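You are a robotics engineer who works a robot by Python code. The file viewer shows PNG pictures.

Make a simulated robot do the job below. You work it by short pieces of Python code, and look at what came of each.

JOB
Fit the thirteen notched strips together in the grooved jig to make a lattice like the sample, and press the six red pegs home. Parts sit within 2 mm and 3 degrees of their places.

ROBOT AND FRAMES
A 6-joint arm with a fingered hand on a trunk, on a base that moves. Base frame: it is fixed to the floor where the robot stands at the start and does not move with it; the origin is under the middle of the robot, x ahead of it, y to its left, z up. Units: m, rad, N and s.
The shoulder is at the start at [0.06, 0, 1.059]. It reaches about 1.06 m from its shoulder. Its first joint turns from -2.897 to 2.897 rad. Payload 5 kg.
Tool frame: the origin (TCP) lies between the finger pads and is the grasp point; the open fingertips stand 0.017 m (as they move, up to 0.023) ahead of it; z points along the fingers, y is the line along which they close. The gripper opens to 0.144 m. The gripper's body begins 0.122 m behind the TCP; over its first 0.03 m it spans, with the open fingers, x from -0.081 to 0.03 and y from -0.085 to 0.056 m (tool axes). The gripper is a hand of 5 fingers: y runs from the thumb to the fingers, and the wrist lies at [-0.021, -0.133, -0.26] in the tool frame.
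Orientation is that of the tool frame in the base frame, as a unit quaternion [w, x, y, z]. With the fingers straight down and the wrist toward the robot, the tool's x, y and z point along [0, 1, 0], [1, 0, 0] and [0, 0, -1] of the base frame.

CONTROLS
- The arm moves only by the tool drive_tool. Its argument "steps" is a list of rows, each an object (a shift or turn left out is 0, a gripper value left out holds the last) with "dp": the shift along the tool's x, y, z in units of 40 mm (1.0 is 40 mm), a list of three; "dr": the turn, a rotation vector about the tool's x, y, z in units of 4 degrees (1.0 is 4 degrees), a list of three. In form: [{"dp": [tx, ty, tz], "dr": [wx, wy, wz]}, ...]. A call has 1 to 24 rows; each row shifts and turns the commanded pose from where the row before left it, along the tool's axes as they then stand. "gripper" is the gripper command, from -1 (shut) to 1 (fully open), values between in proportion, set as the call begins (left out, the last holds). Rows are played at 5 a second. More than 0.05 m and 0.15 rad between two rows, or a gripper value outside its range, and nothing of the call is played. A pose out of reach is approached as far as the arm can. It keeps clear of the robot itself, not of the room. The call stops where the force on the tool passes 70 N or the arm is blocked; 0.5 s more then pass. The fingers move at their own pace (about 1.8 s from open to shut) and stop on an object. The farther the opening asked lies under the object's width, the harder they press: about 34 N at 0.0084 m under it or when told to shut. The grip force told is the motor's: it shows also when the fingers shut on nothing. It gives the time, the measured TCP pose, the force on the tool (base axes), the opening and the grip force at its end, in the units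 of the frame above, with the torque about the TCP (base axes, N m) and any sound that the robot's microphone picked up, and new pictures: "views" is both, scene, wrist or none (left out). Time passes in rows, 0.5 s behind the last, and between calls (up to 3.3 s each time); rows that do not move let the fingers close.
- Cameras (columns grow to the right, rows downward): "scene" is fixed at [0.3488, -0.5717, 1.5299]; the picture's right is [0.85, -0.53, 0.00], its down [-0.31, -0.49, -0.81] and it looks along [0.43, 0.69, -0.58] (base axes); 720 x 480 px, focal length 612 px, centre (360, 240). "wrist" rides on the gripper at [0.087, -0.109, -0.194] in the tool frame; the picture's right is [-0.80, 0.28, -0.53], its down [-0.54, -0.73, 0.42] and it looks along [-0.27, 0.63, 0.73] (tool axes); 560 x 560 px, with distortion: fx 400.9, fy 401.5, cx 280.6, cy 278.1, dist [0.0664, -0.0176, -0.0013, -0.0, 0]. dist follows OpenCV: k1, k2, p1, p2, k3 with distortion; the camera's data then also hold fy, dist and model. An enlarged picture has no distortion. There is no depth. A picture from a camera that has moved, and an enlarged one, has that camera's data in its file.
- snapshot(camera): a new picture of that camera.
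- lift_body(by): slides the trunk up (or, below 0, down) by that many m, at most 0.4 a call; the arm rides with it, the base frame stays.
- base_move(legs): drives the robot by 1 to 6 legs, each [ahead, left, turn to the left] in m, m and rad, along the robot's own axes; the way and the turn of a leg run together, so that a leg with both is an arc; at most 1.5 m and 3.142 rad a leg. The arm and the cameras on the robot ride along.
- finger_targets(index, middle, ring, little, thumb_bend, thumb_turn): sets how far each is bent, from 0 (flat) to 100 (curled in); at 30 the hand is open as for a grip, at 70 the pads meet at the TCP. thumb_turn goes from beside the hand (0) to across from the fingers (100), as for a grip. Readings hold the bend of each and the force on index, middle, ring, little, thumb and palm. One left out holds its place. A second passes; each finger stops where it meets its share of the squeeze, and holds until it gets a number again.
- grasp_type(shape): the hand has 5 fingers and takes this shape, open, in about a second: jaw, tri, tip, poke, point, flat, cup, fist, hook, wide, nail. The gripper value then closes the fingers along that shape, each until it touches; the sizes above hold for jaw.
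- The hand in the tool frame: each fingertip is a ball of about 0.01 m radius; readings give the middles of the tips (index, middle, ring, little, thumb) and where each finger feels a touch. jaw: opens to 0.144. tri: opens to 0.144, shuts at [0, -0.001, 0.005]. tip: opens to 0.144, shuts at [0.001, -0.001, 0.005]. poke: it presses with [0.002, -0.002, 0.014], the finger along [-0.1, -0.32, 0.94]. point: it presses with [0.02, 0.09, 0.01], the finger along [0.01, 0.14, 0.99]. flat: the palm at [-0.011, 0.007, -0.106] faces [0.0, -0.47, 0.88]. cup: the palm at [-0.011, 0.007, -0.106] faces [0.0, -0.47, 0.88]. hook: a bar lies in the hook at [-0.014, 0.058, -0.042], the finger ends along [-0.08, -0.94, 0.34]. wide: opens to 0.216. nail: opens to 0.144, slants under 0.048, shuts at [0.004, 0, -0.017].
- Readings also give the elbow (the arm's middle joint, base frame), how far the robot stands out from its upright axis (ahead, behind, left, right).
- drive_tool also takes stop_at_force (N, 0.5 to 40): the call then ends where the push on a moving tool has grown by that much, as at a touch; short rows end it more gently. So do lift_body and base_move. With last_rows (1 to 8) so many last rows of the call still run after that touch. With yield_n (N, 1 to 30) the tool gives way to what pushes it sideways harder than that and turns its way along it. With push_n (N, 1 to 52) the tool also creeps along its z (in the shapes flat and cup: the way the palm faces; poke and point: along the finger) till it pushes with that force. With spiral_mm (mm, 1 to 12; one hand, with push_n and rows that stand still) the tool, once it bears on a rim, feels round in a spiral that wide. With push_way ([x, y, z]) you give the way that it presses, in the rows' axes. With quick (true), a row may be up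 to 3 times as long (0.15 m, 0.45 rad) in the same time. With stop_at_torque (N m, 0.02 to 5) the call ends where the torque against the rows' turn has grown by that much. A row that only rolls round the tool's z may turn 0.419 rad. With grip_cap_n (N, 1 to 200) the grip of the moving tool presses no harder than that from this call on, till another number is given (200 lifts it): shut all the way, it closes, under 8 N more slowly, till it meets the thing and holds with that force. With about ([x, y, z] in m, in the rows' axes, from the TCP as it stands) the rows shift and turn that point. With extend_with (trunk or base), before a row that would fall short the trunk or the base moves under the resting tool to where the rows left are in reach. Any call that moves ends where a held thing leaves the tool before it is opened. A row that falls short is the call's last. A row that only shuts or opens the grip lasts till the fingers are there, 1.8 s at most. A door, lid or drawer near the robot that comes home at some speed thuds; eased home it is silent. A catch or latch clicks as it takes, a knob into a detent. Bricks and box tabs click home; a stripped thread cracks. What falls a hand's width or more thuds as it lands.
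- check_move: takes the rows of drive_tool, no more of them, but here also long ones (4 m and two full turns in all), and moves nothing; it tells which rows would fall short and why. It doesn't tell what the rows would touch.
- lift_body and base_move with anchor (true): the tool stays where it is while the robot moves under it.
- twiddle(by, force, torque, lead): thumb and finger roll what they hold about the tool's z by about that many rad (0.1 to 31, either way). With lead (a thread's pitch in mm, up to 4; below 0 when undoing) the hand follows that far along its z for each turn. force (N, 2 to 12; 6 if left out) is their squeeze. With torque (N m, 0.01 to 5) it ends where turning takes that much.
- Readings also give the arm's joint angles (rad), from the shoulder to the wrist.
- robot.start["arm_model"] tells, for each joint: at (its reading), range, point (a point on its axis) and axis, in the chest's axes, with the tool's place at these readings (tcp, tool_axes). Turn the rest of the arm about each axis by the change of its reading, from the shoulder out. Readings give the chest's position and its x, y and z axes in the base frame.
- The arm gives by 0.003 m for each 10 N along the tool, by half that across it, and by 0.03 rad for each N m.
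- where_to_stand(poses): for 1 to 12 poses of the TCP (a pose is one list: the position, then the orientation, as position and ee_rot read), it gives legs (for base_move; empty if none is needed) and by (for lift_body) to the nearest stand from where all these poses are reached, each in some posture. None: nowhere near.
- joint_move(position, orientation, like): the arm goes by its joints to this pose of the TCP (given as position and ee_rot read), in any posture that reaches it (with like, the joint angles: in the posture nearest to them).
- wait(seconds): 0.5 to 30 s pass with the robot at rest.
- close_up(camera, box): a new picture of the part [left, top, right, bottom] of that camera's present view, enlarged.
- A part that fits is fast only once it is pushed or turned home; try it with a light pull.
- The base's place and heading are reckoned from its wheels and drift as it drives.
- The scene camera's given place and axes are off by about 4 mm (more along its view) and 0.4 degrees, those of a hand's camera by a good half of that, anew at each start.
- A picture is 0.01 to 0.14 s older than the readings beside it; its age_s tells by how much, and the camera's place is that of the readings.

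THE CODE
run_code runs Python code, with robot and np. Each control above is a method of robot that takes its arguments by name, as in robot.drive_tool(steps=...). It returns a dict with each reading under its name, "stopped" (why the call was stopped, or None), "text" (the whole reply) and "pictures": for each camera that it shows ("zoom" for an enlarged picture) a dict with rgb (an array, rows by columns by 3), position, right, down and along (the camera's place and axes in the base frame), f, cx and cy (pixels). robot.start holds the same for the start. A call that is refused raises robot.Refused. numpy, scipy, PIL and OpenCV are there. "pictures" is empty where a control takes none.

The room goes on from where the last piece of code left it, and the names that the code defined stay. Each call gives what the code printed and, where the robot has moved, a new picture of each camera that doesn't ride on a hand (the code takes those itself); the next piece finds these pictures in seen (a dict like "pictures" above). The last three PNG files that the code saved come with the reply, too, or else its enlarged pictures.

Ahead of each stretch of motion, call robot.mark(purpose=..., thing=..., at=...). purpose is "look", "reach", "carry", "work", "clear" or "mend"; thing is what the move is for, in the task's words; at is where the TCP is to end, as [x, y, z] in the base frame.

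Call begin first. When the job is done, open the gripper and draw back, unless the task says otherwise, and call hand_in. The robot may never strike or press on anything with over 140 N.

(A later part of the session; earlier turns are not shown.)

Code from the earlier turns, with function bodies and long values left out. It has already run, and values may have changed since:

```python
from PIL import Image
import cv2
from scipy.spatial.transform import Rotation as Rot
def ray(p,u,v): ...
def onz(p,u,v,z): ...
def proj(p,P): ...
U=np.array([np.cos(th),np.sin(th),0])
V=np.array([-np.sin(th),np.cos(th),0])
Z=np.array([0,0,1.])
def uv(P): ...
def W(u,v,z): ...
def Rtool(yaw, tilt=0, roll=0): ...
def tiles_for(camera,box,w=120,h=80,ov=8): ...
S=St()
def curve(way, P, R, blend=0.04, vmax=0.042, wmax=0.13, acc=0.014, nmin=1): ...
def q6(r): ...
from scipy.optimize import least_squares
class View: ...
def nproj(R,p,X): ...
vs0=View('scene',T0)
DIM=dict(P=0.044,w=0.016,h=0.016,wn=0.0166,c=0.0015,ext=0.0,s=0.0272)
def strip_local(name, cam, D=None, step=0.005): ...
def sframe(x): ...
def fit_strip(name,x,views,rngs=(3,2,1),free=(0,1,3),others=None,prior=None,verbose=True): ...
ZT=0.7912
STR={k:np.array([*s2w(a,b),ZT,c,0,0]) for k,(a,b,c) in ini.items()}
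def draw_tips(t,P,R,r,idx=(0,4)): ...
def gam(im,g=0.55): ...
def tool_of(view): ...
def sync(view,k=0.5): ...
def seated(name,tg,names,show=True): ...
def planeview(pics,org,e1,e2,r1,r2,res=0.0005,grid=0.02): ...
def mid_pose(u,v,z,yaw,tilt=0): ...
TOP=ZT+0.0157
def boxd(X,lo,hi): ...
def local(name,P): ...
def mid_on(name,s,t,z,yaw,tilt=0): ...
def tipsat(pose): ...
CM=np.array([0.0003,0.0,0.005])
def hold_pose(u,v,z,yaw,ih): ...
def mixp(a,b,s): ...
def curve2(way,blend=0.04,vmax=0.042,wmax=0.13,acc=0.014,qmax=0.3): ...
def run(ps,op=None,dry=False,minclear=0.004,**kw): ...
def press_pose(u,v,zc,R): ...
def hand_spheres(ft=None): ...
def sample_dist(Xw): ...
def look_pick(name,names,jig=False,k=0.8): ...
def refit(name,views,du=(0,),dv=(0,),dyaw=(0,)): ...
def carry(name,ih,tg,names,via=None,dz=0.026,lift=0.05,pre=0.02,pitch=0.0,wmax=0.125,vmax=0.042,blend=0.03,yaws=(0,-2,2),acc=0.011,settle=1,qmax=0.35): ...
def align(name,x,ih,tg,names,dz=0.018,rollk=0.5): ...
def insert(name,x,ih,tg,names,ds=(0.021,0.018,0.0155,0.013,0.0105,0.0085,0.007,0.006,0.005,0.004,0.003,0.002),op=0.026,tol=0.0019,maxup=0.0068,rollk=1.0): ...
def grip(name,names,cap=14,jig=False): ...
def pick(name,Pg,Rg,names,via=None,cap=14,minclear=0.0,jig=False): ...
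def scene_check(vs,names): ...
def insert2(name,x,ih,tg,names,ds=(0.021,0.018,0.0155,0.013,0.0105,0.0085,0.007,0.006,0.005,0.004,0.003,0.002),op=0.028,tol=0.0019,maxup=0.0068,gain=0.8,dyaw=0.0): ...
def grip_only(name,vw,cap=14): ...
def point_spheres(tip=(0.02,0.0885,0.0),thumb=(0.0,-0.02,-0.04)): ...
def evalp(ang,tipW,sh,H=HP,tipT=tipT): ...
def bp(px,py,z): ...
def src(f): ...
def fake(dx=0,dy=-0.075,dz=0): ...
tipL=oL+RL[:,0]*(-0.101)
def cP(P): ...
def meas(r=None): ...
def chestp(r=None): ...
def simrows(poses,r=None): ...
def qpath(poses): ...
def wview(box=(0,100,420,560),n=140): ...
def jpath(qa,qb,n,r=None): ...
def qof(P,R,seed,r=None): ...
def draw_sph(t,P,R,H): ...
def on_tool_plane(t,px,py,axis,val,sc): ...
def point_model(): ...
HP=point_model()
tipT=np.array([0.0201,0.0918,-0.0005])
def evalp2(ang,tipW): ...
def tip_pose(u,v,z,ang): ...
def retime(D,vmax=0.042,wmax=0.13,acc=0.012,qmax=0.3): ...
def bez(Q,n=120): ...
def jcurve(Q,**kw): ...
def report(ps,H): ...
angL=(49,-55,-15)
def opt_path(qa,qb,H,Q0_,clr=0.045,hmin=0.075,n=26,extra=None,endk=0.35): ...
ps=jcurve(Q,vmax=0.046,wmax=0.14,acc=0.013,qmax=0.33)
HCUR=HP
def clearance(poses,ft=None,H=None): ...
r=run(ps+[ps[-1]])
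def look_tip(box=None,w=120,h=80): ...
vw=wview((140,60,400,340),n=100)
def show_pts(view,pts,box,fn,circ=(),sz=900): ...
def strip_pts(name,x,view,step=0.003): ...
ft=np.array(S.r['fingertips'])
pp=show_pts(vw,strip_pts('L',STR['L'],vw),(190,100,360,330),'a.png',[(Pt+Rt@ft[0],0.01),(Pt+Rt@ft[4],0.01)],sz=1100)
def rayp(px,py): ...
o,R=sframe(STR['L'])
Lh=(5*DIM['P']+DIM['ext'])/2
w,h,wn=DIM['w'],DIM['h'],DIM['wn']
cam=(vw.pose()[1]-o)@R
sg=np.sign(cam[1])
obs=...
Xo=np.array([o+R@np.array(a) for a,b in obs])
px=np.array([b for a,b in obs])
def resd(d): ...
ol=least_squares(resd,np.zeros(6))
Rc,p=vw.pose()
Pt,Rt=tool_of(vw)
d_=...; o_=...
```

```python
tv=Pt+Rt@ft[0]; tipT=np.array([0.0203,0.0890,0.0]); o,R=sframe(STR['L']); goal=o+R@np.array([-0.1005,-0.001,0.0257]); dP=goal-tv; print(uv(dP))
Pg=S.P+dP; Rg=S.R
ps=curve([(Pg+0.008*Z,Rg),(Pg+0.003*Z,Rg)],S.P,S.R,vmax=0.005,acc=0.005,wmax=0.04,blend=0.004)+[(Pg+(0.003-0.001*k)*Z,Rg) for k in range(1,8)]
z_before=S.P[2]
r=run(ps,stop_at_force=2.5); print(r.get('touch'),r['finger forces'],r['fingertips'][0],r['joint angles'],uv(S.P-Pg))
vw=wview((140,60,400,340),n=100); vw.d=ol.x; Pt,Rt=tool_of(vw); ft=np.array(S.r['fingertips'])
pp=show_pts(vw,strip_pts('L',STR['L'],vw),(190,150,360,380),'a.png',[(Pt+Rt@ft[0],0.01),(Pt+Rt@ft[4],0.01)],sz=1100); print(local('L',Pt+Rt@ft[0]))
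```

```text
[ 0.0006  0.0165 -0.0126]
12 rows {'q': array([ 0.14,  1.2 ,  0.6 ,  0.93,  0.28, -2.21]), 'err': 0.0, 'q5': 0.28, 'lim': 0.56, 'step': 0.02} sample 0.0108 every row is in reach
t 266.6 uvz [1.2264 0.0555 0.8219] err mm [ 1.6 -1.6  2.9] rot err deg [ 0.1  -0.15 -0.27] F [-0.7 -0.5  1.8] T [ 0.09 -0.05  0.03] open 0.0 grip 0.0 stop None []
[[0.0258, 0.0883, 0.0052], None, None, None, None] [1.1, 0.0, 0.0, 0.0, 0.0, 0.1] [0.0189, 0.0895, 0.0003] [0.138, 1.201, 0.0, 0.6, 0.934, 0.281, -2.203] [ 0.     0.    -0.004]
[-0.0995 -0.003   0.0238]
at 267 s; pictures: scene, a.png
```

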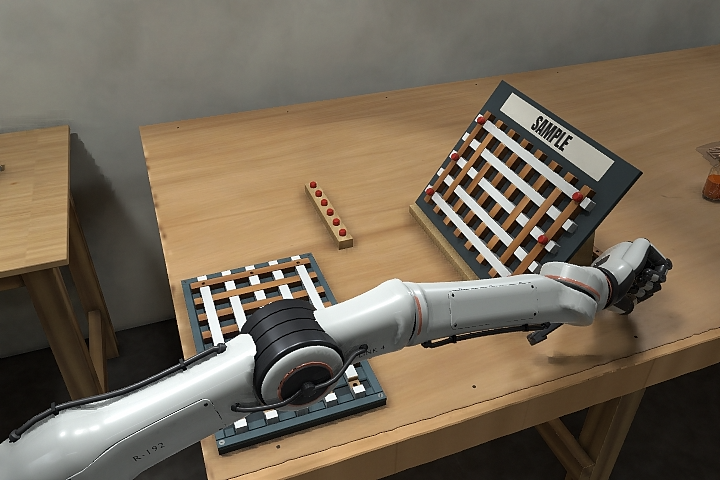

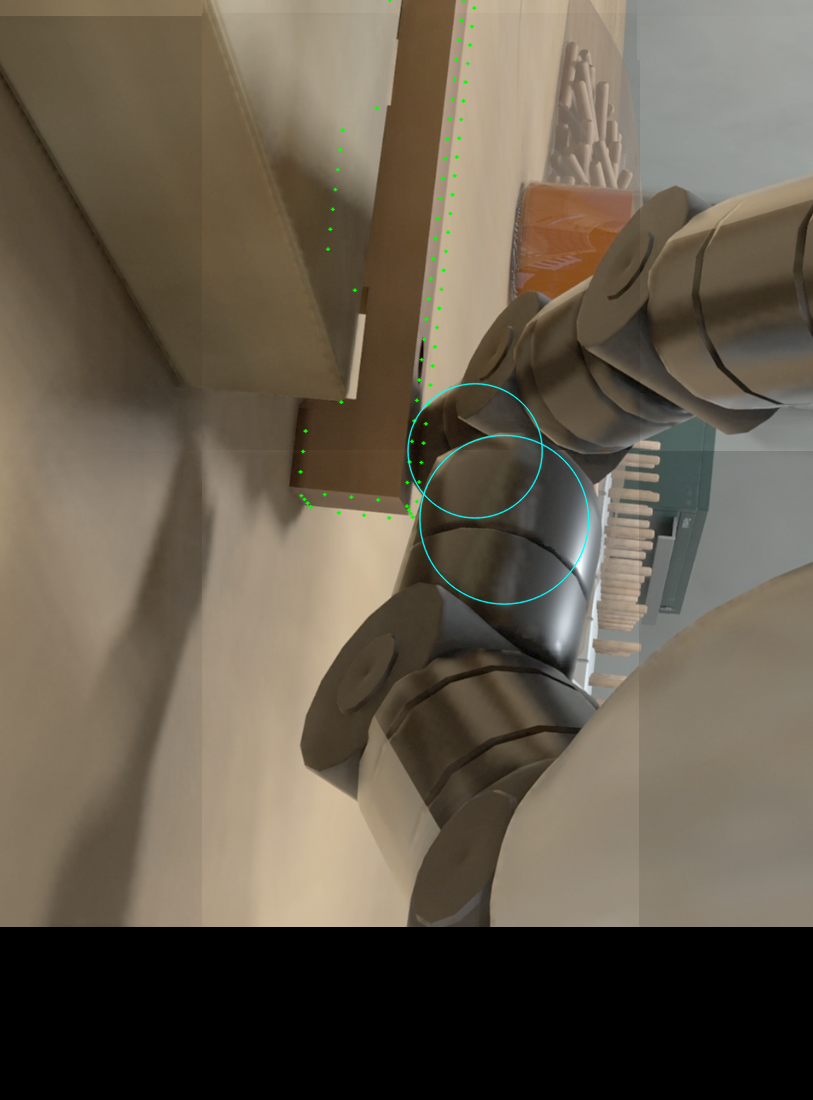

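```python
Ps=S.P.copy(); Rg=S.R
way=[(Ps+W(0,-0.004,-0.002),Rg),(Ps+W(-0.003,-0.075,-0.002),Rg),(Ps+W(-0.025,-0.112,-0.002),Rg)]
ps=[(Ps-0.001*Z,Rg)]+curve(way,Ps-0.0015*Z,Rg,blend=0.025,vmax=0.010,acc=0.003,wmax=0.04)
robot.mark(purpose='work',thing='the brown strip behind the sample',at=[float(c) for c in ps[-1][0]])
r=run(ps); print(r.get('touch'),r['finger forces'],r['fingertips'][0],r['joint angles'])
def look_L(box=(100,0,400,400)):
    vw=wview(box,n=140); vw.d=ol.x; Pt,Rt=tool_of(vw); ft=np.array(S.r['fingertips']); print('tip',uv(Pt+Rt@ft[0]))
    return vw,show_pts(vw,[],box,'a.png',[(Pt+Rt@ft[0],0.01)],sz=1000)
vw,pp=look_L()
vs=View('scene',tiles_for('scene',[540,220,720,340],w=180,h=120),S.r); Image.fromarray(gam(vs.pic(0)['rgb'],0.7)).save('b.png')
```

```text
16 rows {'q': array([ 0.29,  1.07,  0.84,  1.37,  0.4 , -2.77]), 'err': 0.0, 'q5': 0.28, 'lim': 0.23, 'step': 0.07} sample 0.0108 every row is in reach
t 270.3 uvz [ 1.2014 -0.056   0.8203] err mm [ 1.5 -1.1  3.3] rot err deg [ 0.78 -0.48 -0.2 ] F [1.2 1.  3.6] T [ 0.36 -0.15 -0.09] open 0.1362 grip 0.0 stop None []
[[0.026, 0.0919, 0.0061], None, None, None, None] [4.3, 0.0, 0.0, 0.0, 0.0, 0.0] [0.0189, 0.0895, 0.0003] [0.291, 1.072, 0.0, 0.845, 1.4, 0.405, -2.789]
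tip [1.2366 0.0315 0.8163]
at 270 s; pictures: scene, a.png, b.png
```

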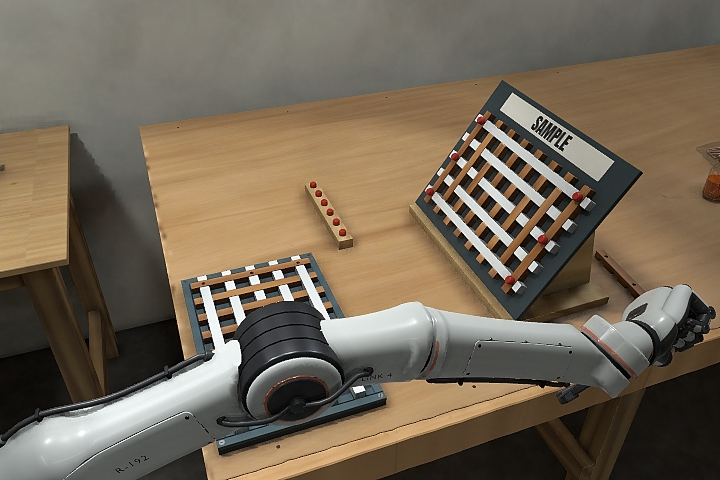

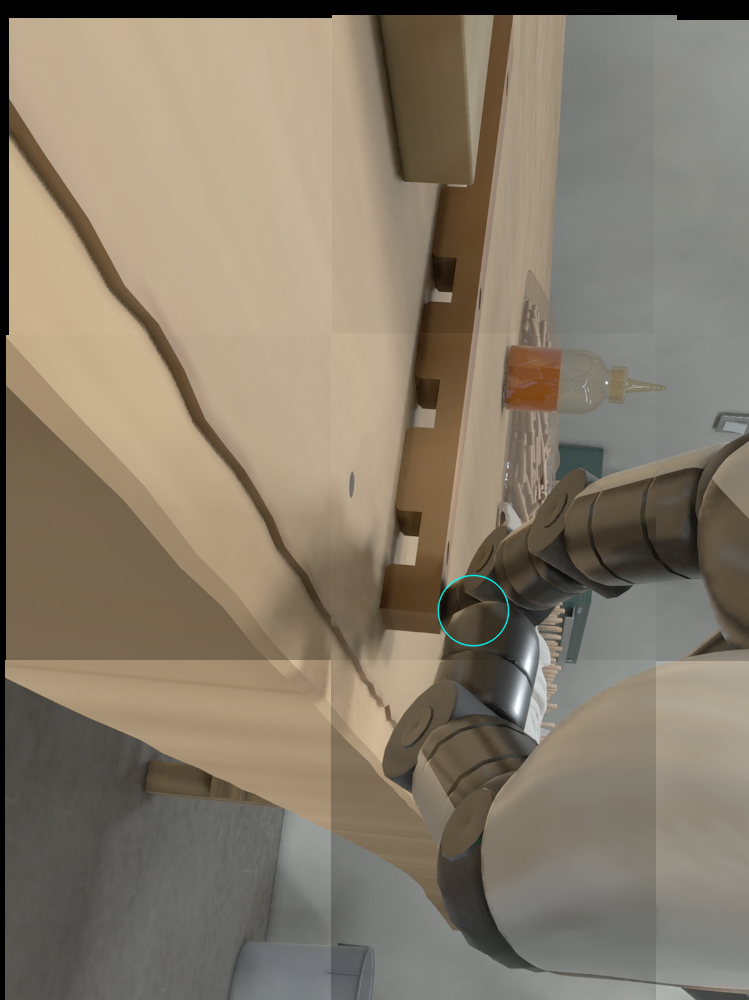

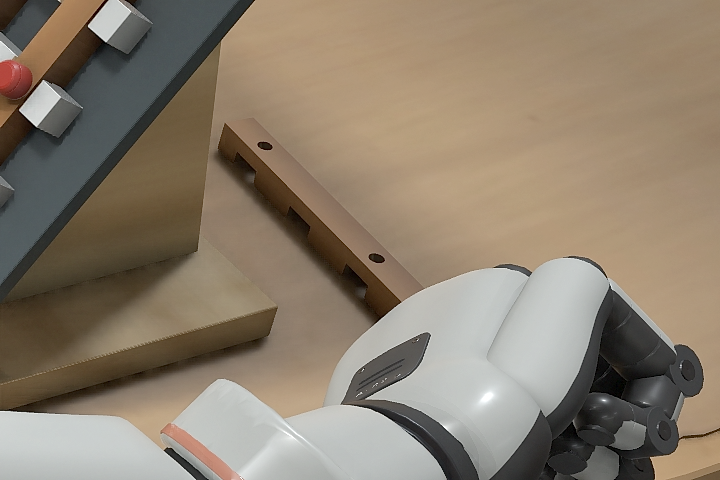

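```python
t=vs.pic(0); h1=uv(onz(t,265,146,TOP)); h2=uv(onz(t,377,258,TOP)); print(h1,h2,np.linalg.norm(h1-h2))
yaw=np.degrees(np.arctan2(*(h1-h2)[[1,0]])); STR['L']=np.array([h2[0],h2[1],ZT,yaw,0,0]); print(STR['L'])
Pt,Rt=tool_of(vw); print('tip in L',local('L',Pt+Rt@np.array(S.r['fingertips'][0])),'cmd',local('L',S.P+S.R@tipT))
print([uv(onz(pp,*a,ZT)).round(4) for a in ((122,292),(200,418),(280,555),(330,625),(380,700))],[uv(onz(pp,*a,ZT)).round(4) for a in ((10,365),(240,610),(330,700))])
Image.fromarray(cv2.resize(planeview(vs0.pics(),W(0,0,ZT),U,V,(0.7,1.35),(-0.05,0.15),res=0.0005,grid=0.02),None,fx=1,fy=1)).save('a.png')
# tractrix check
def tractrix(path,yaw0,ell):
    a=np.radians(yaw0); piv=path[0]+ell*np.array([np.cos(a),np.sin(a)]); out=[]
    for p in path:
        d=piv-p; d/=np.linalg.norm(d); piv=p+ell*d; out.append((p,d))
    return out
def corner_gap(tr):
    c=np.array([1.178,0.1215]); return min(np.linalg.norm(p+d*np.clip((c-p)@d,-0.01,0.21)-c)-0.008 for p,d in tr)
c0=uv(Pt+Rt@np.array(S.r['fingertips'][0]))[:2]
for vend in (0.031,0.026,0.02):
    path=np.r_[np.linspace(c0,[1.20,vend],30),np.linspace([1.20,vend],[0.8,vend],200)]
    print(vend,[(ell,round(corner_gap(tractrix(path,yaw,ell)),4)) for ell in (0.13,0.147,0.17,0.19,0.21)])
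path=np.r_[np.linspace([1.2595,0.142],[1.2565,0.07],50),np.linspace([1.2565,0.07],c0,50)]
print([(ell,round(np.degrees(np.arctan2(*tractrix(path,95.9,ell)[-1][1][::-1])),1)) for ell in (0.1,0.13,0.147,0.17,0.19,0.21,0.3)])
```

```text
[1.2533 0.2222 0.8091] [1.2453 0.1346 0.8091] 0.08801010095631724
[ 1.2453  0.1346  0.7934 84.7237  0.      0.    ]
tip in L [-0.1034 -0.0009  0.0229] cmd [-0.1052  0.0024  0.0203]
[array([1.0462, 0.0023, 0.7934]), array([1.0706, 0.002 , 0.7934]), array([1.1132, 0.0006, 0.7934]), array([1.157 , 0.0017, 0.7934]), array([1.2337, 0.0025, 0.7934])] [array([ 1.0312, -0.0143,  0.7934]), array([ 1.0974, -0.0136,  0.7934]), array([ 1.1671, -0.0117,  0.7934])]
0.031 [(0.13, np.float64(0.0197)), (0.147, np.float64(0.0093)), (0.17, np.float64(-0.0048)), (0.19, np.float64(-0.0079)), (0.21, np.float64(-0.0078))]
0.026 [(0.13, np.float64(0.0233)), (0.147, np.float64(0.013)), (0.17, np.float64(-0.0011)), (0.19, np.float64(-0.008)), (0.21, np.float64(-0.0077))]
0.02 [(0.13, np.float64(0.0277)), (0.147, np.float64(0.0174)), (0.17, np.float64(0.0034)), (0.19, np.float64(-0.0079)), (0.21, np.float64(-0.0079))]
[(0.1, np.float64(81.8)), (0.13, np.float64(84.2)), (0.147, np.float64(85.3)), (0.17, np.float64(86.5)), (0.19, np.float64(87.3)), (0.21, np.float64(88.0)), (0.3, np.float64(90.1))]
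at 270 s; pictures: a.png
```

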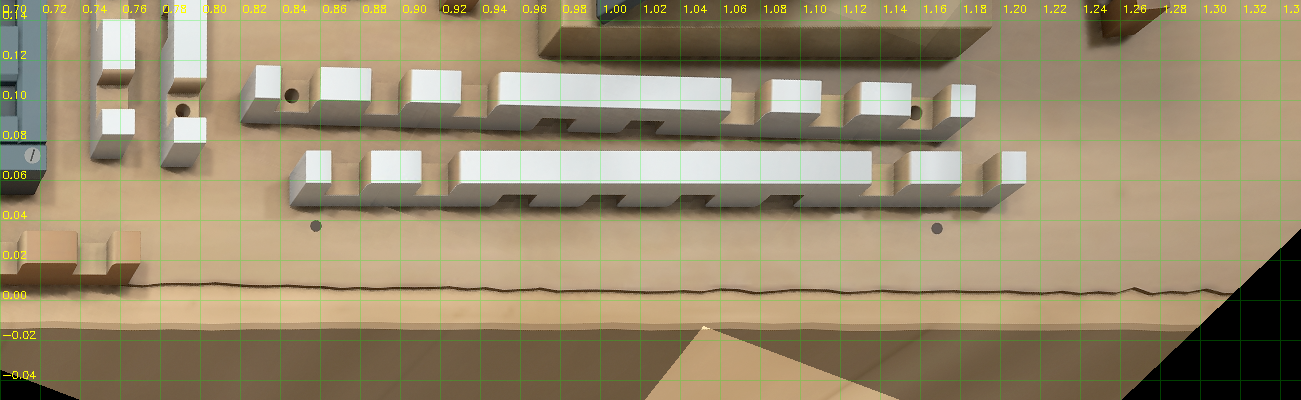

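```python
tipT=np.array([0.019,0.0895,0.0003])
def drag_plan(keys,n=240):
    # keys: (u,v of the contact's material point, pitch, yaw) ; rolling is accounted for
    from scipy.interpolate import PchipInterpolator
    K=np.array(keys,float); d=np.r_[0,np.cumsum(np.linalg.norm(np.diff(K[:,:2],axis=0),axis=1))]; F=PchipInterpolator(d,K)(np.linspace(0,d[-1],n))
    z=(S.P+S.R@tipT)[2]; D=[]
    for u,v,pit,yw,dz in F:
        R=Rot.from_rotvec(V*np.radians(pit)).as_matrix()@Rot.from_rotvec(Z*np.radians(yw)).as_matrix()@S.R; D.append((W(u,v,z+dz)-R@tipT,R))
    return D
def drag_sim(D,st,yaw,ell=0.145):
    c=[uv(P+R@tipT)[:2] for P,R in D]; tr=tractrix(np.array(c),yaw,ell); st=np.array(st,float); out=[]
    for k in range(len(D)):
        if k:
            w=uv(Rot.from_matrix(D[k][1]@D[k-1][1].T).as_rotvec()); m=0.01*np.array([w[1],-w[0]]); d=tr[k][1]; st=st+[m@d,m@[-d[1],d[0]]]
        out.append(np.r_[st,np.degrees(np.arctan2(tr[k][1][1],tr[k][1][0]))])
    return np.array(out),corner_gap(tr)
c0=uv(S.P+S.R@tipT)[:2]; print(c0)
keys=[(c0[0],c0[1],0,0,0),(1.21,0.023,9,-5,0),(1.15,0.022,15,-12,0),(1.0,0.03,28,-25,-0.0005),(0.80,0.04,38,-35,-0.001)]
D=drag_plan(keys); o_,g=drag_sim(D,(-0.1034,-0.0009),84.7); qs=qpath(D); print(g)
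for k in list(range(0,240,14))+[239]:
    P,R=D[k]; X=P+HP[:,:3]@R.T; d=sample_dist(X)-HP[:,3]; h=X[6:,2]-HP[6:,3]-ZT
    print(uv(P+R@tipT).round(3),qs[k].round(2),o_[k].round(4),'sample %.3f table %.3f'%(d.min(),h.min()),uv(R@[0.01,0.14,0.99]).round(2))
```

```text
[1.2342 0.0299]
0.01553028819487677
[1.234 0.03  0.815] [ 0.29  1.08  0.84  1.37  0.4  -2.77] [-0.1034 -0.0009 84.7   ] sample 0.079 table 0.015 [ 0.82 -0.2  -0.54]
[1.21  0.023 0.815] [ 0.26  0.99  0.89  0.73  0.38 -2.07] [-0.1031 -0.0024 75.5943] sample 0.082 table 0.025 [ 0.71 -0.27 -0.66]
[1.184 0.022 0.815] [ 0.24  0.89  1.02  0.53  0.33 -1.81] [-0.1028 -0.0029 66.2492] sample 0.081 table 0.025 [ 0.65 -0.31 -0.69]
[1.159 0.022 0.815] [ 0.22  0.8   1.15  0.35  0.29 -1.59] [-0.1025 -0.0032 57.3984] sample 0.071 table 0.026 [ 0.61 -0.35 -0.71]
[1.133 0.022 0.815] [ 0.2   0.73  1.24  0.1   0.29 -1.32] [-0.1022 -0.0034 49.3051] sample 0.065 table 0.026 [ 0.57 -0.38 -0.73]
[1.108 0.023 0.815] [ 0.18  0.67  1.32 -0.14  0.32 -1.08] [-0.1018 -0.0036 41.8971] sample 0.060 table 0.026 [ 0.52 -0.42 -0.75]
[1.082 0.025 0.814] [ 0.16  0.61  1.39 -0.32  0.37 -0.9 ] [-0.1014 -0.0038 35.2154] sample 0.057 table 0.026 [ 0.47 -0.45 -0.76]
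[1.057 0.026 0.814] [ 0.13  0.56  1.45 -0.45  0.43 -0.77] [-0.101  -0.0039 29.3014] sample 0.055 table 0.027 [ 0.42 -0.47 -0.77]
[1.031 0.028 0.814] [ 0.11  0.51  1.5  -0.55  0.48 -0.68] [-0.1006 -0.0039 24.1788] sample 0.054 table 0.027 [ 0.38 -0.5  -0.78]
[1.006 0.03  0.814] [ 0.09  0.46  1.56 -0.63  0.54 -0.62] [-0.1002 -0.0039 19.855 ] sample 0.056 table 0.026 [ 0.34 -0.52 -0.78]
[0.98  0.031 0.814] [ 0.06  0.41  1.61 -0.68  0.59 -0.57] [-0.0999 -0.0039 16.2648] sample 0.062 table 0.026 [ 0.31 -0.54 -0.79]
[0.955 0.032 0.814] [ 0.04  0.36  1.67 -0.73  0.64 -0.53] [-0.0996 -0.0038 13.2284] sample 0.068 table 0.026 [ 0.27 -0.56 -0.79]
[0.929 0.034 0.814] [ 0.02  0.32  1.72 -0.77  0.68 -0.49] [-0.0993 -0.0037 10.6653] sample 0.076 table 0.026 [ 0.24 -0.57 -0.78]
[0.904 0.035 0.814] [-0.    0.27  1.77 -0.81  0.73 -0.47] [-0.0991 -0.0036  8.5069] sample 0.089 table 0.026 [ 0.21 -0.59 -0.78]
[0.878 0.036 0.814] [-0.03  0.23  1.82 -0.84  0.78 -0.44] [-0.0988 -0.0035  6.6927] sample 0.106 table 0.026 [ 0.18 -0.6  -0.78]
[0.853 0.037 0.814] [-0.05  0.18  1.87 -0.86  0.82 -0.42] [-0.0986 -0.0034  5.1703] sample 0.126 table 0.026 [ 0.15 -0.61 -0.78]
[0.827 0.039 0.814] [-0.08  0.13  1.93 -0.88  0.86 -0.4 ] [-0.0984 -0.0033  3.8945] sample 0.147 table 0.025 [ 0.13 -0.62 -0.77]
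[0.802 0.04  0.814] [-0.1   0.09  1.98 -0.9   0.89 -0.38] [-0.0983 -0.0033  2.8268] sample 0.169 table 0.025 [ 0.11 -0.63 -0.77]
[0.8   0.04  0.814] [-0.1   0.08  1.99 -0.9   0.9  -0.38] [-0.0983 -0.0033  2.7576] sample 0.171 table 0.025 [ 0.11 -0.63 -0.77]
at 270 s; pictures: none, as the robot has not moved
```

```python
keys=[(c0[0],c0[1],0,0,0),(1.21,0.023,9,-5,0),(1.15,0.022,15,-14,0),(1.0,0.03,22,-30,-0.0005),(0.80,0.04,24,-42,-0.001)]
D=drag_plan(keys); o_,g=drag_sim(D,(-0.1034,-0.0009),84.7); qs=qpath(D); print(g)
for k in list(range(0,240,20))+[239]:
    P,R=D[k]; X=P+HP[:,:3]@R.T; d=sample_dist(X)-HP[:,3]; h=X[6:,2]-HP[6:,3]-ZT
    print(uv(P+R@tipT).round(3),qs[k].round(2),o_[k].round(4),'sample %.3f table %.3f'%(d.min(),h.min()),(-R[2]).round(2))
kk=40
ps=retime(D[:kk+1],vmax=0.009,wmax=0.035,acc=0.004,qmax=0.12)
robot.mark(purpose='work',thing='the brown strip behind the sample',at=[float(c) for c in D[-1][0]])
r=run(ps,stop_at_force=3.5); print(r.get('touch'),r['finger forces'],r['fingertips'][0],r['joint angles'])
vw,pp=look_L()
vs=View('scene',tiles_for('scene',[540,220,720,340],w=180,h=120),S.r); Image.fromarray(gam(vs.pic(0)['rgb'],0.7)).save('b.png')
```

```text
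0.015530288194876632
[1.234 0.03  0.815] [ 0.29  1.08  0.84  1.37  0.4  -2.77] [-0.1034 -0.0009 84.7   ] sample 0.079 table 0.015 [ 0.82 -0.15  0.55]
[1.199 0.023 0.815] [ 0.25  0.94  0.95  0.62  0.35 -1.92] [-0.1029 -0.0027 71.5551] sample 0.081 table 0.025 [ 0.73 -0.04  0.68]
[1.162 0.022 0.815] [ 0.21  0.81  1.14  0.24  0.28 -1.47] [-0.1025 -0.0032 58.6185] sample 0.070 table 0.026 [0.71 0.01 0.7 ]
[1.126 0.022 0.815] [ 0.17  0.7   1.29 -0.22  0.27 -0.97] [-0.1021 -0.0034 47.1175] sample 0.059 table 0.026 [0.7  0.06 0.71]
[1.089 0.024 0.814] [ 0.13  0.61  1.42 -0.6   0.32 -0.56] [-0.1016 -0.0034 37.0476] sample 0.052 table 0.026 [0.69 0.1  0.72]
[1.053 0.027 0.814] [ 0.09  0.53  1.53 -0.85  0.39 -0.31] [-0.1013 -0.0034 28.5208] sample 0.050 table 0.026 [0.69 0.14 0.71]
[1.017 0.029 0.814] [ 0.05  0.45  1.63 -1.01  0.47 -0.14] [-0.101  -0.0033 21.6104] sample 0.051 table 0.025 [0.69 0.17 0.71]
[0.98  0.031 0.814] [ 0.    0.38  1.73 -1.14  0.54 -0.02] [-0.1008 -0.0032 16.2648] sample 0.060 table 0.025 [0.69 0.19 0.7 ]
[0.944 0.033 0.814] [-0.04  0.31  1.83 -1.22  0.62  0.08] [-0.1007 -0.003  12.0761] sample 0.069 table 0.025 [0.7  0.21 0.69]
[0.907 0.035 0.814] [-0.09  0.24  1.92 -1.28  0.69  0.14] [-0.1006 -0.0029  8.7928] sample 0.087 table 0.025 [0.7  0.22 0.68]
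[0.871 0.037 0.814] [-0.13  0.17  2.01 -1.32  0.77  0.19] [-0.1005 -0.0027  6.23  ] sample 0.112 table 0.024 [0.71 0.23 0.67]
[0.835 0.038 0.814] [-0.18  0.1   2.09 -1.35  0.84  0.23] [-0.1004 -0.0026  4.2362] sample 0.142 table 0.024 [0.71 0.24 0.66]
[0.8   0.04  0.814] [-0.23  0.04  2.17 -1.37  0.9   0.27] [-0.1004 -0.0025  2.7576] sample 0.172 table 0.024 [0.72 0.24 0.65]
15 rows {'q': array([ 0.21,  0.81,  1.14,  0.24,  0.28, -1.47]), 'err': 0.0, 'q5': 0.28, 'lim': 0.21, 'step': 0.11} sample 0.0699 every row is in reach
t 274.7 uvz [ 1.112  -0.0546  0.8327] err mm [-0.7 -1.2  3.1] rot err deg [ 0.64 -1.04 -0.09] F [ 1.9 -0.1  3.7] T [ 0.34 -0.25 -0.16] open 0.0 grip 0.0 stop None []
[[0.0261, 0.0937, 0.0063], None, None, None, None] [4.5, 0.0, 0.0, 0.0, 0.0, 0.0] [0.0189, 0.0895, 0.0003] [0.215, 0.796, 0.0, 1.159, 0.309, 0.253, -1.513]
tip [1.1636 0.0234 0.8168]
at 275 s; pictures: scene, a.png, b.png
```

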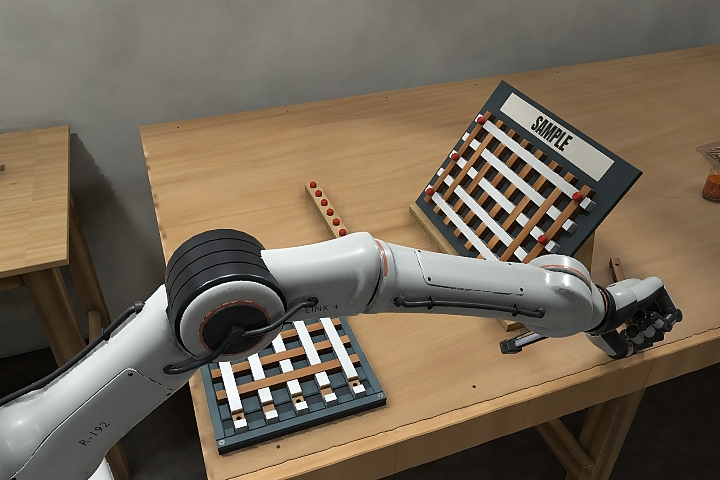

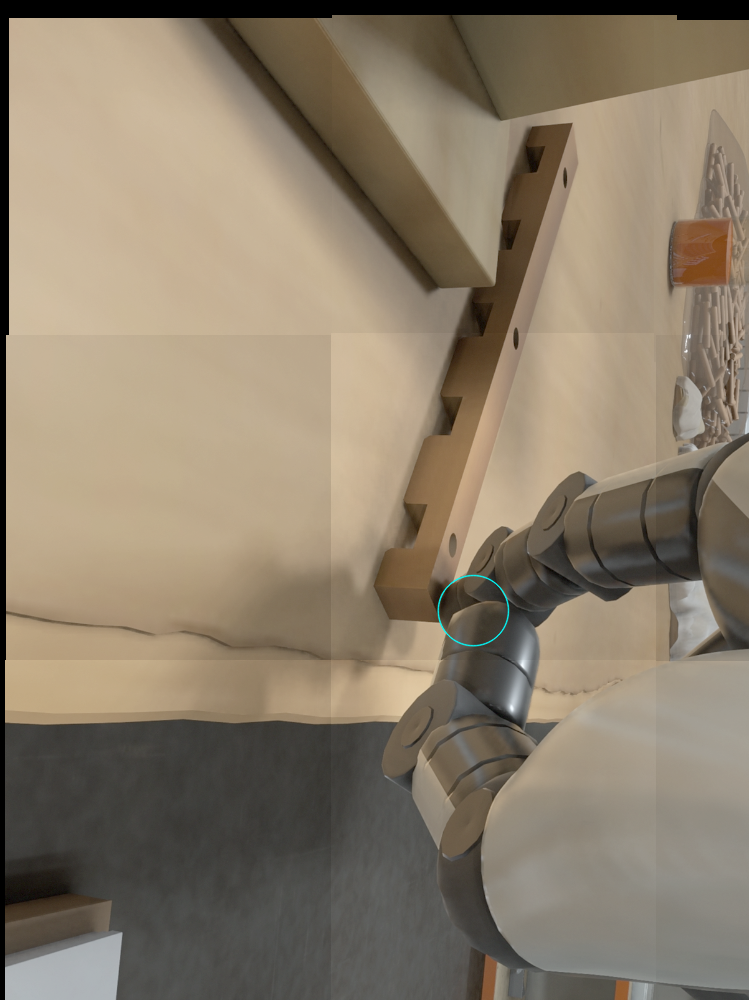

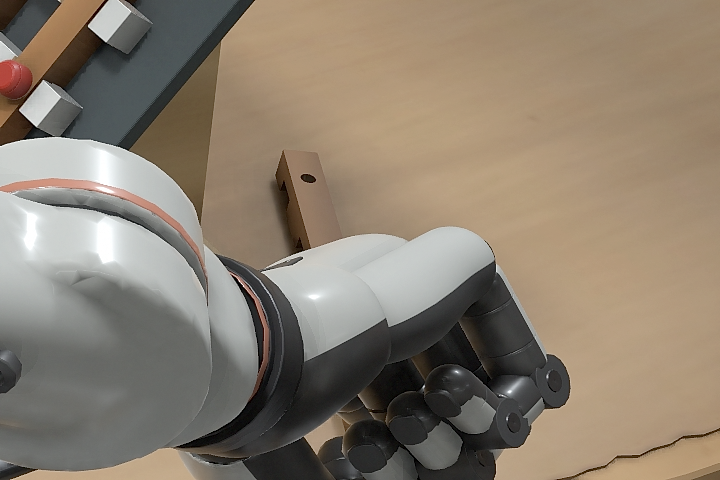

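```python
def fitL_holes(vw,pp,hp,guess,scene_pt=None):
    # unknown: strip u,v,yaw and the camera's offset
    def res(x):
        o,R=sframe([x[0],x[1],ZT,x[2],0,0]); X=np.array([o+R@[s,0,0.0157] for s in (0.088,0,-0.088)]); Rc,p=vw.pose(d=x[3:])
        q=nproj(Rc,p,X)[0]*pp['f']+[pp['cx'],pp['cy']]; e=[(q-hp).ravel()/0.7,x[3:6]/0.002,x[6:]/0.002]
        if scene_pt is not None: e.append((uv(X[0])-scene_pt)[:2]/0.001)
        return np.concatenate(e)
    o=least_squares(res,np.r_[guess,np.zeros(6)],x_scale='jac'); vw.d=o.x[3:]; print(o.fun.round(1),uv(o.x[3:6])*1000); return np.array([o.x[0],o.x[1],ZT,o.x[2],0,0])
STR['L']=fitL_holes(vw,pp,np.array([(565,177),(516,338),(453,545)]),[1.21,0.11,59],uv(onz(vs.pic(0),308.5,178,TOP))); print(STR['L'])
Pt,Rt=tool_of(vw); print('tip',local('L',Pt+Rt@np.array(S.r['fingertips'][0])),'touch',local('L',Pt+Rt@np.array(S.r['touch'][0])))
v2=wview((230,200,400,330),n=100); v2.d=vw.d
pp2=show_pts(v2,[Pt+Rt@np.array(S.r['touch'][0])],(240,200,340,290),'a.png',[(Pt+Rt@np.array(S.r['fingertips'][0]),0.01)],sz=900)
```

```text
[ 0.  -0.1 -0.1  0.3  0.1 -0.2  0.2  0.1 -0.2 -0.   0.1  0.  -0.1 -0.1] [ 0.3631  0.2018 -0.428 ]
[ 1.2122  0.1178  0.7934 60.1373  0.      0.    ]
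tip [-0.1069 -0.0056  0.0252] touch [-0.1026 -0.0057  0.0159]
at 275 s; pictures: a.png
```

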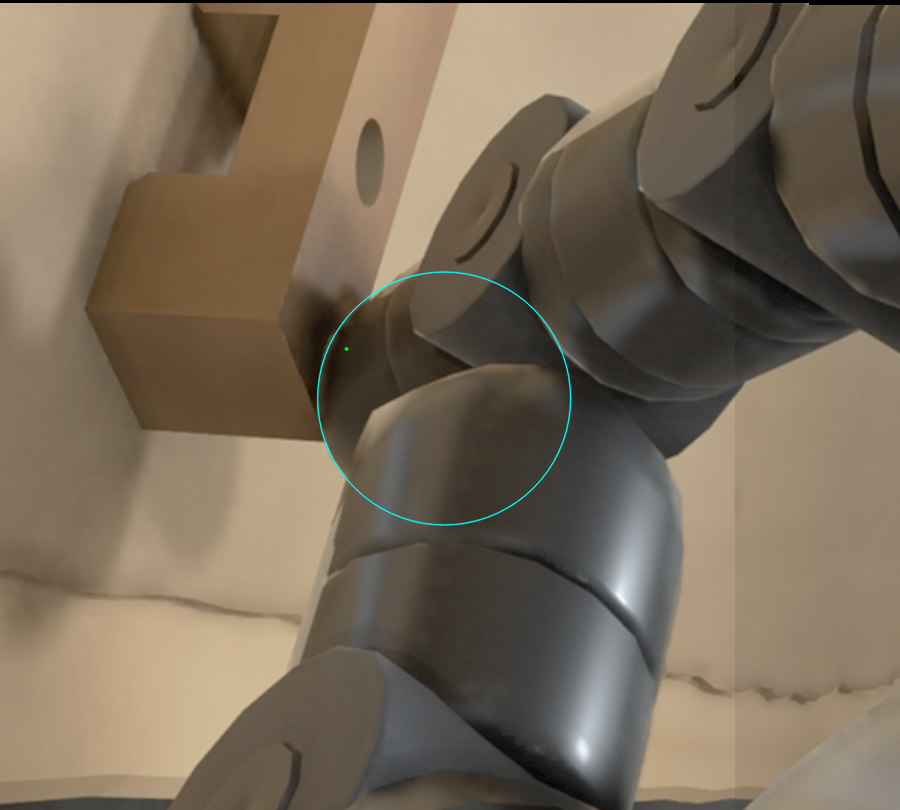

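```python
o,R=sframe(STR['L']); tv=Pt+Rt@np.array(S.r['fingertips'][0]); sh_=(o+R@[-0.087,-0.0005,0])-tv; sh_[2]=0; print(uv(sh_))
Ps,Rs=S.P.copy(),S.R.copy()
hop=[(Ps+a*sh_+b*Z,Rs) for a,b in ((0,0.0035),(0.12,0.0065),(0.65,0.007),(1,0.0045),(1,0.001))]
S.P=Ps+sh_; c1=uv(S.P+S.R@tipT)[:2]; print(c1)
keys=[(c1[0],c1[1],0,0,0),(1.13,0.031,2,-5,0),(1.0,0.033,6,-17,-0.0003),(0.82,0.043,8,-28,-0.0006)]
D=drag_plan(keys); S.P=Ps
for ell in (0.13,0.145): o_,g=drag_sim(D,(-0.087,-0.0005),60.1,ell); print(g)
qs=qpath(D)
for k in list(range(0,240,24))+[239]:
    P,R=D[k]; X=P+HP[:,:3]@R.T; d=sample_dist(X)-HP[:,3]; h=X[6:,2]-HP[6:,3]-ZT
    print(uv(P+R@tipT).round(3),qs[k].round(2),o_[k].round(4),'sample %.3f table %.3f'%(d.min(),h.min()),(-R[2]).round(2))
ps=hop+retime(D,vmax=0.028,wmax=0.08,acc=0.005,qmax=0.2); run(ps,dry=True)
```

```text
[0.0055 0.0198 0.    ]
[1.1678 0.0418]
0.01058818442472765
0.0052558863283014914
[1.168 0.042 0.815] [ 0.18  0.83  1.1   0.13  0.29 -1.35] [-0.087  -0.0005 60.1   ] sample 0.052 table 0.026 [0.71 0.01 0.7 ]
[1.134 0.031 0.815] [ 0.17  0.72  1.26 -0.19  0.26 -0.97] [-0.0868 -0.0008 51.4506] sample 0.052 table 0.026 [0.69 0.04 0.72]
[1.1   0.031 0.815] [ 0.14  0.63  1.4  -0.54  0.27 -0.57] [-0.0866 -0.0009 41.6036] sample 0.048 table 0.026 [0.68 0.06 0.73]
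[1.064 0.032 0.814] [ 0.11  0.54  1.53 -0.81  0.3  -0.27] [-0.0864 -0.001  33.0894] sample 0.048 table 0.026 [0.68 0.08 0.73]
[1.029 0.032 0.814] [ 0.07  0.46  1.64 -1.    0.36 -0.06] [-0.0863 -0.0011 26.0166] sample 0.050 table 0.026 [0.67 0.09 0.74]
[0.994 0.033 0.814] [ 0.04  0.38  1.75 -1.13  0.41  0.09] [-0.0861 -0.0011 20.3006] sample 0.057 table 0.026 [0.67 0.11 0.74]
[0.959 0.034 0.814] [ 0.01  0.31  1.85 -1.22  0.47  0.2 ] [-0.086  -0.001  15.6224] sample 0.066 table 0.026 [0.67 0.12 0.74]
[0.924 0.036 0.814] [-0.03  0.24  1.94 -1.28  0.54  0.27] [-0.0859 -0.001  11.7422] sample 0.078 table 0.026 [0.67 0.13 0.74]
[0.889 0.038 0.814] [-0.07  0.17  2.03 -1.32  0.61  0.33] [-0.0858 -0.001   8.53  ] sample 0.100 table 0.026 [0.67 0.14 0.73]
[0.854 0.04  0.814] [-0.12  0.1   2.11 -1.35  0.67  0.37] [-0.0858 -0.0009  5.8767] sample 0.126 table 0.026 [0.67 0.14 0.73]
[0.82  0.043 0.814] [-0.17  0.03  2.19 -1.37  0.74  0.41] [-0.0858 -0.0009  3.7752] sample 0.154 table 0.026 [0.67 0.15 0.73]
25 rows {'q': array([-0.17,  0.03,  2.19, -1.37,  0.74,  0.41]), 'err': 0.0, 'q5': 0.25, 'lim': 0.37, 'step': 0.2} sample 0.0477 every row is in reach
at 275 s; pictures: scene
```

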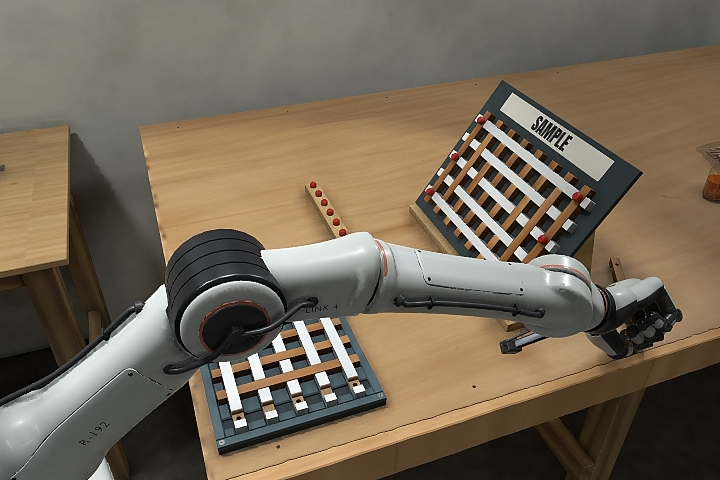

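```python
S.P=Ps+sh_
keys=[(c1[0],c1[1],0,0,0),(1.135,0.027,4,-5,0),(1.0,0.031,9,-17,-0.0003),(0.84,0.043,10,-26,-0.0006)]
D=drag_plan(keys); S.P=Ps
for ell in (0.13,0.145): o_,g=drag_sim(D,(-0.087,-0.0005),60.1,ell); print(g,o_[-1])
ps=hop+retime(D,vmax=0.028,wmax=0.08,acc=0.0052,qmax=0.2)
robot.mark(purpose='work',thing='the brown strip behind the sample',at=[float(c) for c in D[-1][0]])
r=run(ps); print(r.get('touch'),r['finger forces'],r['fingertips'][0],r['joint angles'])
vw,pp=look_L((0,0,420,420))
vs=View('scene',tiles_for('scene',[380,270,620,430],w=240,h=160),S.r); Image.fromarray(gam(vs.pic(0)['rgb'],0.7)).save('b.png')
```

```text
0.01244542785260612 [-0.0856 -0.0011  2.2187]
0.007219248731925662 [-0.0856 -0.0012  4.0631]
24 rows {'q': array([-0.13,  0.07,  2.12, -1.26,  0.69,  0.28]), 'err': 0.0, 'q5': 0.25, 'lim': 0.45, 'step': 0.18} sample 0.05 every row is in reach
t 279.9 uvz [ 0.7675 -0.0017  0.8456] err mm [1.4 1.3 3.3] rot err deg [ 0.78 -1.44 -0.47] F [ 2.5 -0.2  4.9] T [ 0.29 -0.52 -0.15] open 0.1361 grip 0.1 stop None []
[[0.0242, 0.0957, 0.0055], None, None, None, None] [7.9, 0.1, 0.1, 0.0, 0.0, 0.0] [0.0189, 0.0895, 0.0003] [-0.126, 0.065, 0.0, 2.129, -1.292, 0.677, 0.326]
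tip [0.8432 0.0458 0.8163]
at 280 s; pictures: scene, a.png, b.png
```

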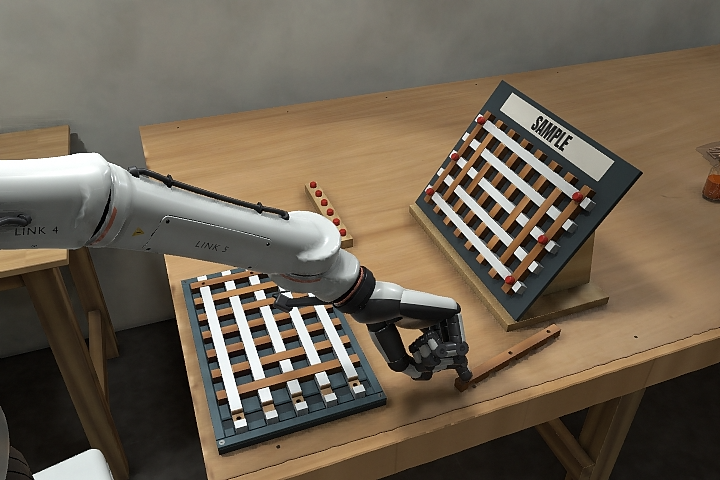

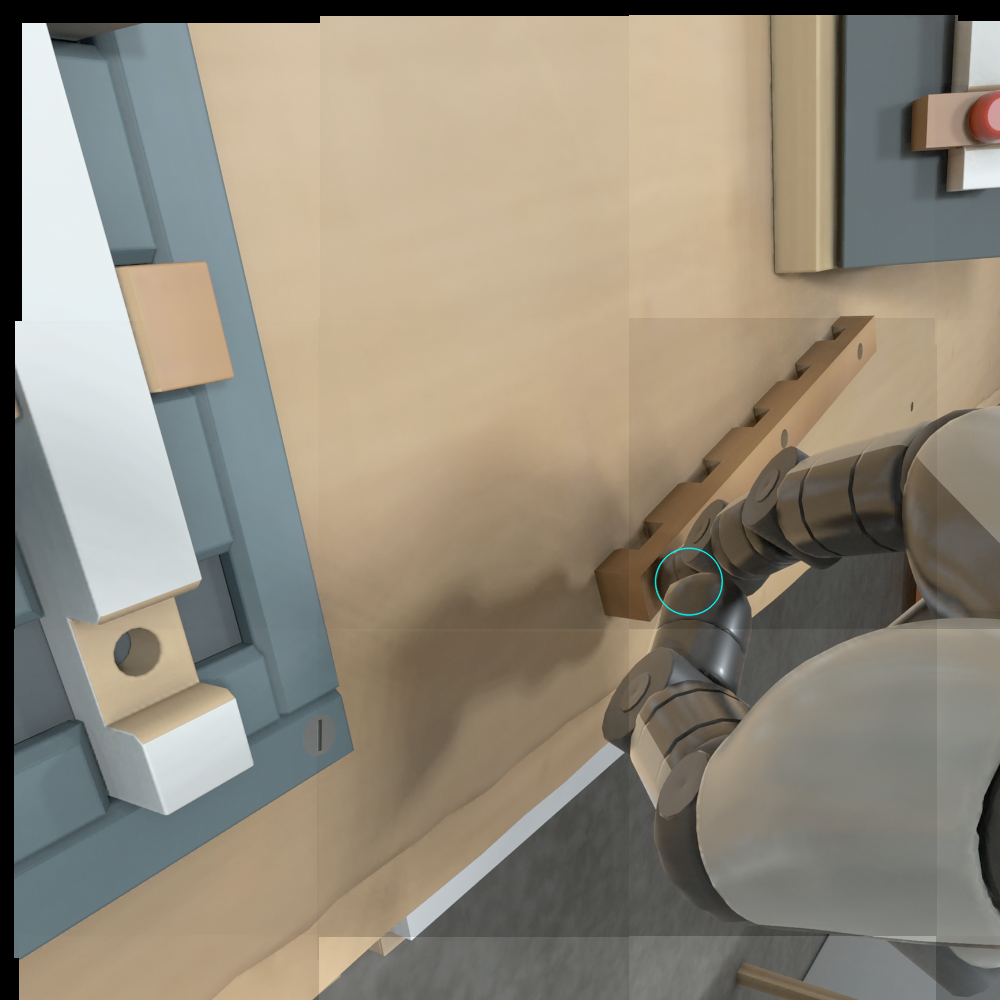

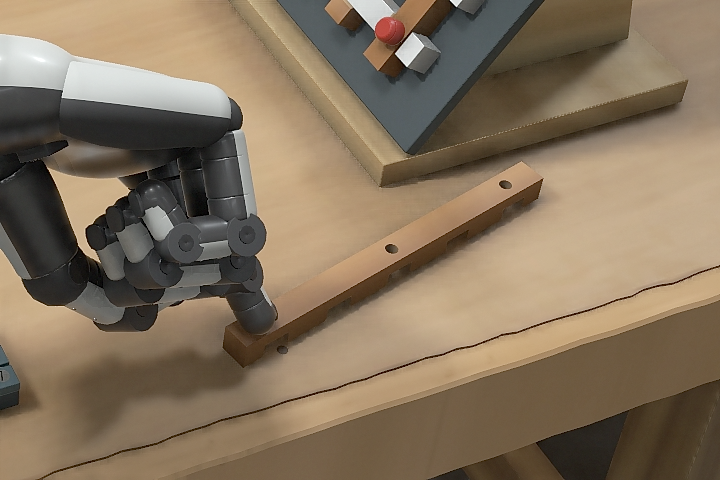

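```python
t=vs.pic(0); h1=uv(onz(t,505.5,185,TOP)); h2=uv(onz(t,391.5,248.5,TOP)); yaw=np.degrees(np.arctan2(*(h1-h2)[[1,0]]))
STR['L']=fit_strip('L',[h2[0],h2[1],ZT,yaw,0,0],[vs],rngs=(2,1.5,1)); print(h1,h2,yaw)
Pg,Rg=mid_on('L',-0.022,0,0.8117,-90); print(uv(Pg),CM)
Pv_=Pg+0.065*Z
qa=qof(S.P,S.R,q6(S.r))[0]; qb=qof(Pv_,Rg,[-0.3,0.9,1.0,-1.3,1.6,1.6])[0]; print(qa,qb)
mid=mixp((S.P,S.R),(Pv_,Rg),0.5)
ps=curve2([(S.P+0.03*Z,S.R),(mid[0]+0.04*Z,mid[1]),(Pv_,Rg)],0.04,0.04,0.125,0.011,0.33); report(ps,HP); run(ps,dry=True)
Image.new('RGB',(8,8)).save('s.png')
```

```text
L [ 0.9388  0.0666  0.7934 12.9005  0.      0.    ] [(114, 0.09)]
[1.0247 0.0861 0.8091] [0.9388 0.0668 0.8091] 12.668806795862753
[0.917  0.0616 0.8167] [0.0003 0.     0.005 ]
[-0.1272  0.0718  2.1168 -1.2587  0.6926  0.2698] [-0.1232  0.7543  0.9514 -1.2253  1.8446  1.1495]
[0.84  0.043 0.821] [-0.13  0.06  2.11 -1.24  0.7   0.24] sample 0.137 (2) table 0.017 (0)
[0.841 0.043 0.839] [-0.13  0.04  2.09 -1.19  0.73  0.17] sample 0.139 (0) table 0.035 (0)
[0.852 0.041 0.85 ] [-0.14  0.06  2.04 -1.2   0.79  0.23] sample 0.134 (0) table 0.046 (0)
[0.866 0.037 0.858] [-0.15  0.1   1.98 -1.23  0.86  0.32] sample 0.128 (0) table 0.054 (0)
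[0.879 0.033 0.866] [-0.16  0.14  1.93 -1.24  0.93  0.4 ] sample 0.124 (0) table 0.062 (0)
[0.891 0.028 0.873] [-0.16  0.18  1.87 -1.25  1.    0.47] sample 0.124 (0) table 0.070 (0)
[0.902 0.023 0.881] [-0.17  0.22  1.8  -1.26  1.07  0.53] sample 0.125 (0) table 0.077 (0)
[0.912 0.017 0.887] [-0.17  0.26  1.73 -1.26  1.15  0.59] sample 0.129 (0) table 0.084 (0)
[0.92  0.012 0.894] [-0.17  0.3   1.66 -1.26  1.22  0.65] sample 0.132 (0) table 0.090 (0)
[0.928 0.007 0.899] [-0.17  0.35  1.59 -1.26  1.29  0.7 ] sample 0.134 (0) table 0.096 (0)
[0.934 0.001 0.901] [-0.17  0.39  1.52 -1.26  1.36  0.76] sample 0.136 (1) table 0.098 (0)
[ 0.94  -0.004  0.9  ] [-0.16  0.44  1.45 -1.26  1.43  0.82] sample 0.133 (89) table 0.097 (0)
[ 0.944 -0.008  0.899] [-0.16  0.49  1.38 -1.25  1.49  0.87] sample 0.129 (89) table 0.095 (0)
[ 0.948 -0.012  0.896] [-0.15  0.54  1.31 -1.25  1.55  0.93] sample 0.122 (83) table 0.093 (0)
[ 0.951 -0.016  0.894] [-0.15  0.58  1.23 -1.24  1.62  0.98] sample 0.115 (83) table 0.091 (0)
[ 0.953 -0.018  0.891] [-0.14  0.63  1.15 -1.24  1.68  1.03] sample 0.107 (82) table 0.088 (0)
[ 0.954 -0.02   0.887] [-0.13  0.68  1.07 -1.23  1.75  1.08] sample 0.102 (82) table 0.084 (0)
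[ 0.955 -0.021  0.884] [-0.13  0.72  1.01 -1.23  1.8   1.12] sample 0.099 (81) table 0.081 (0)
[ 0.955 -0.021  0.882] [-0.12  0.74  0.97 -1.23  1.83  1.14] sample 0.095 (81) table 0.079 (0)
[ 0.956 -0.021  0.881] [-0.12  0.75  0.95 -1.23  1.84  1.15] sample 0.094 (81) table 0.078 (0)
20 rows {'q': array([-0.12,  0.75,  0.95, -1.23,  1.84,  1.15]), 'err': 0.0, 'q5': 0.68, 'lim': 0.44, 'step': 0.09} sample 0.0937 every row is in reach
at 280 s; pictures: scene, s.png
```

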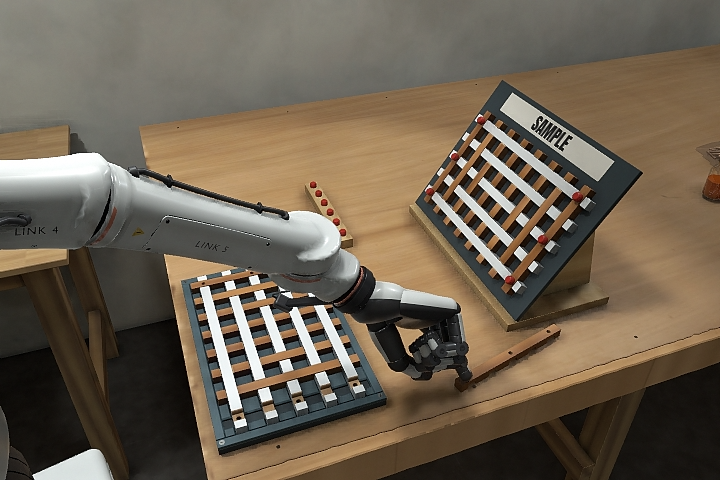

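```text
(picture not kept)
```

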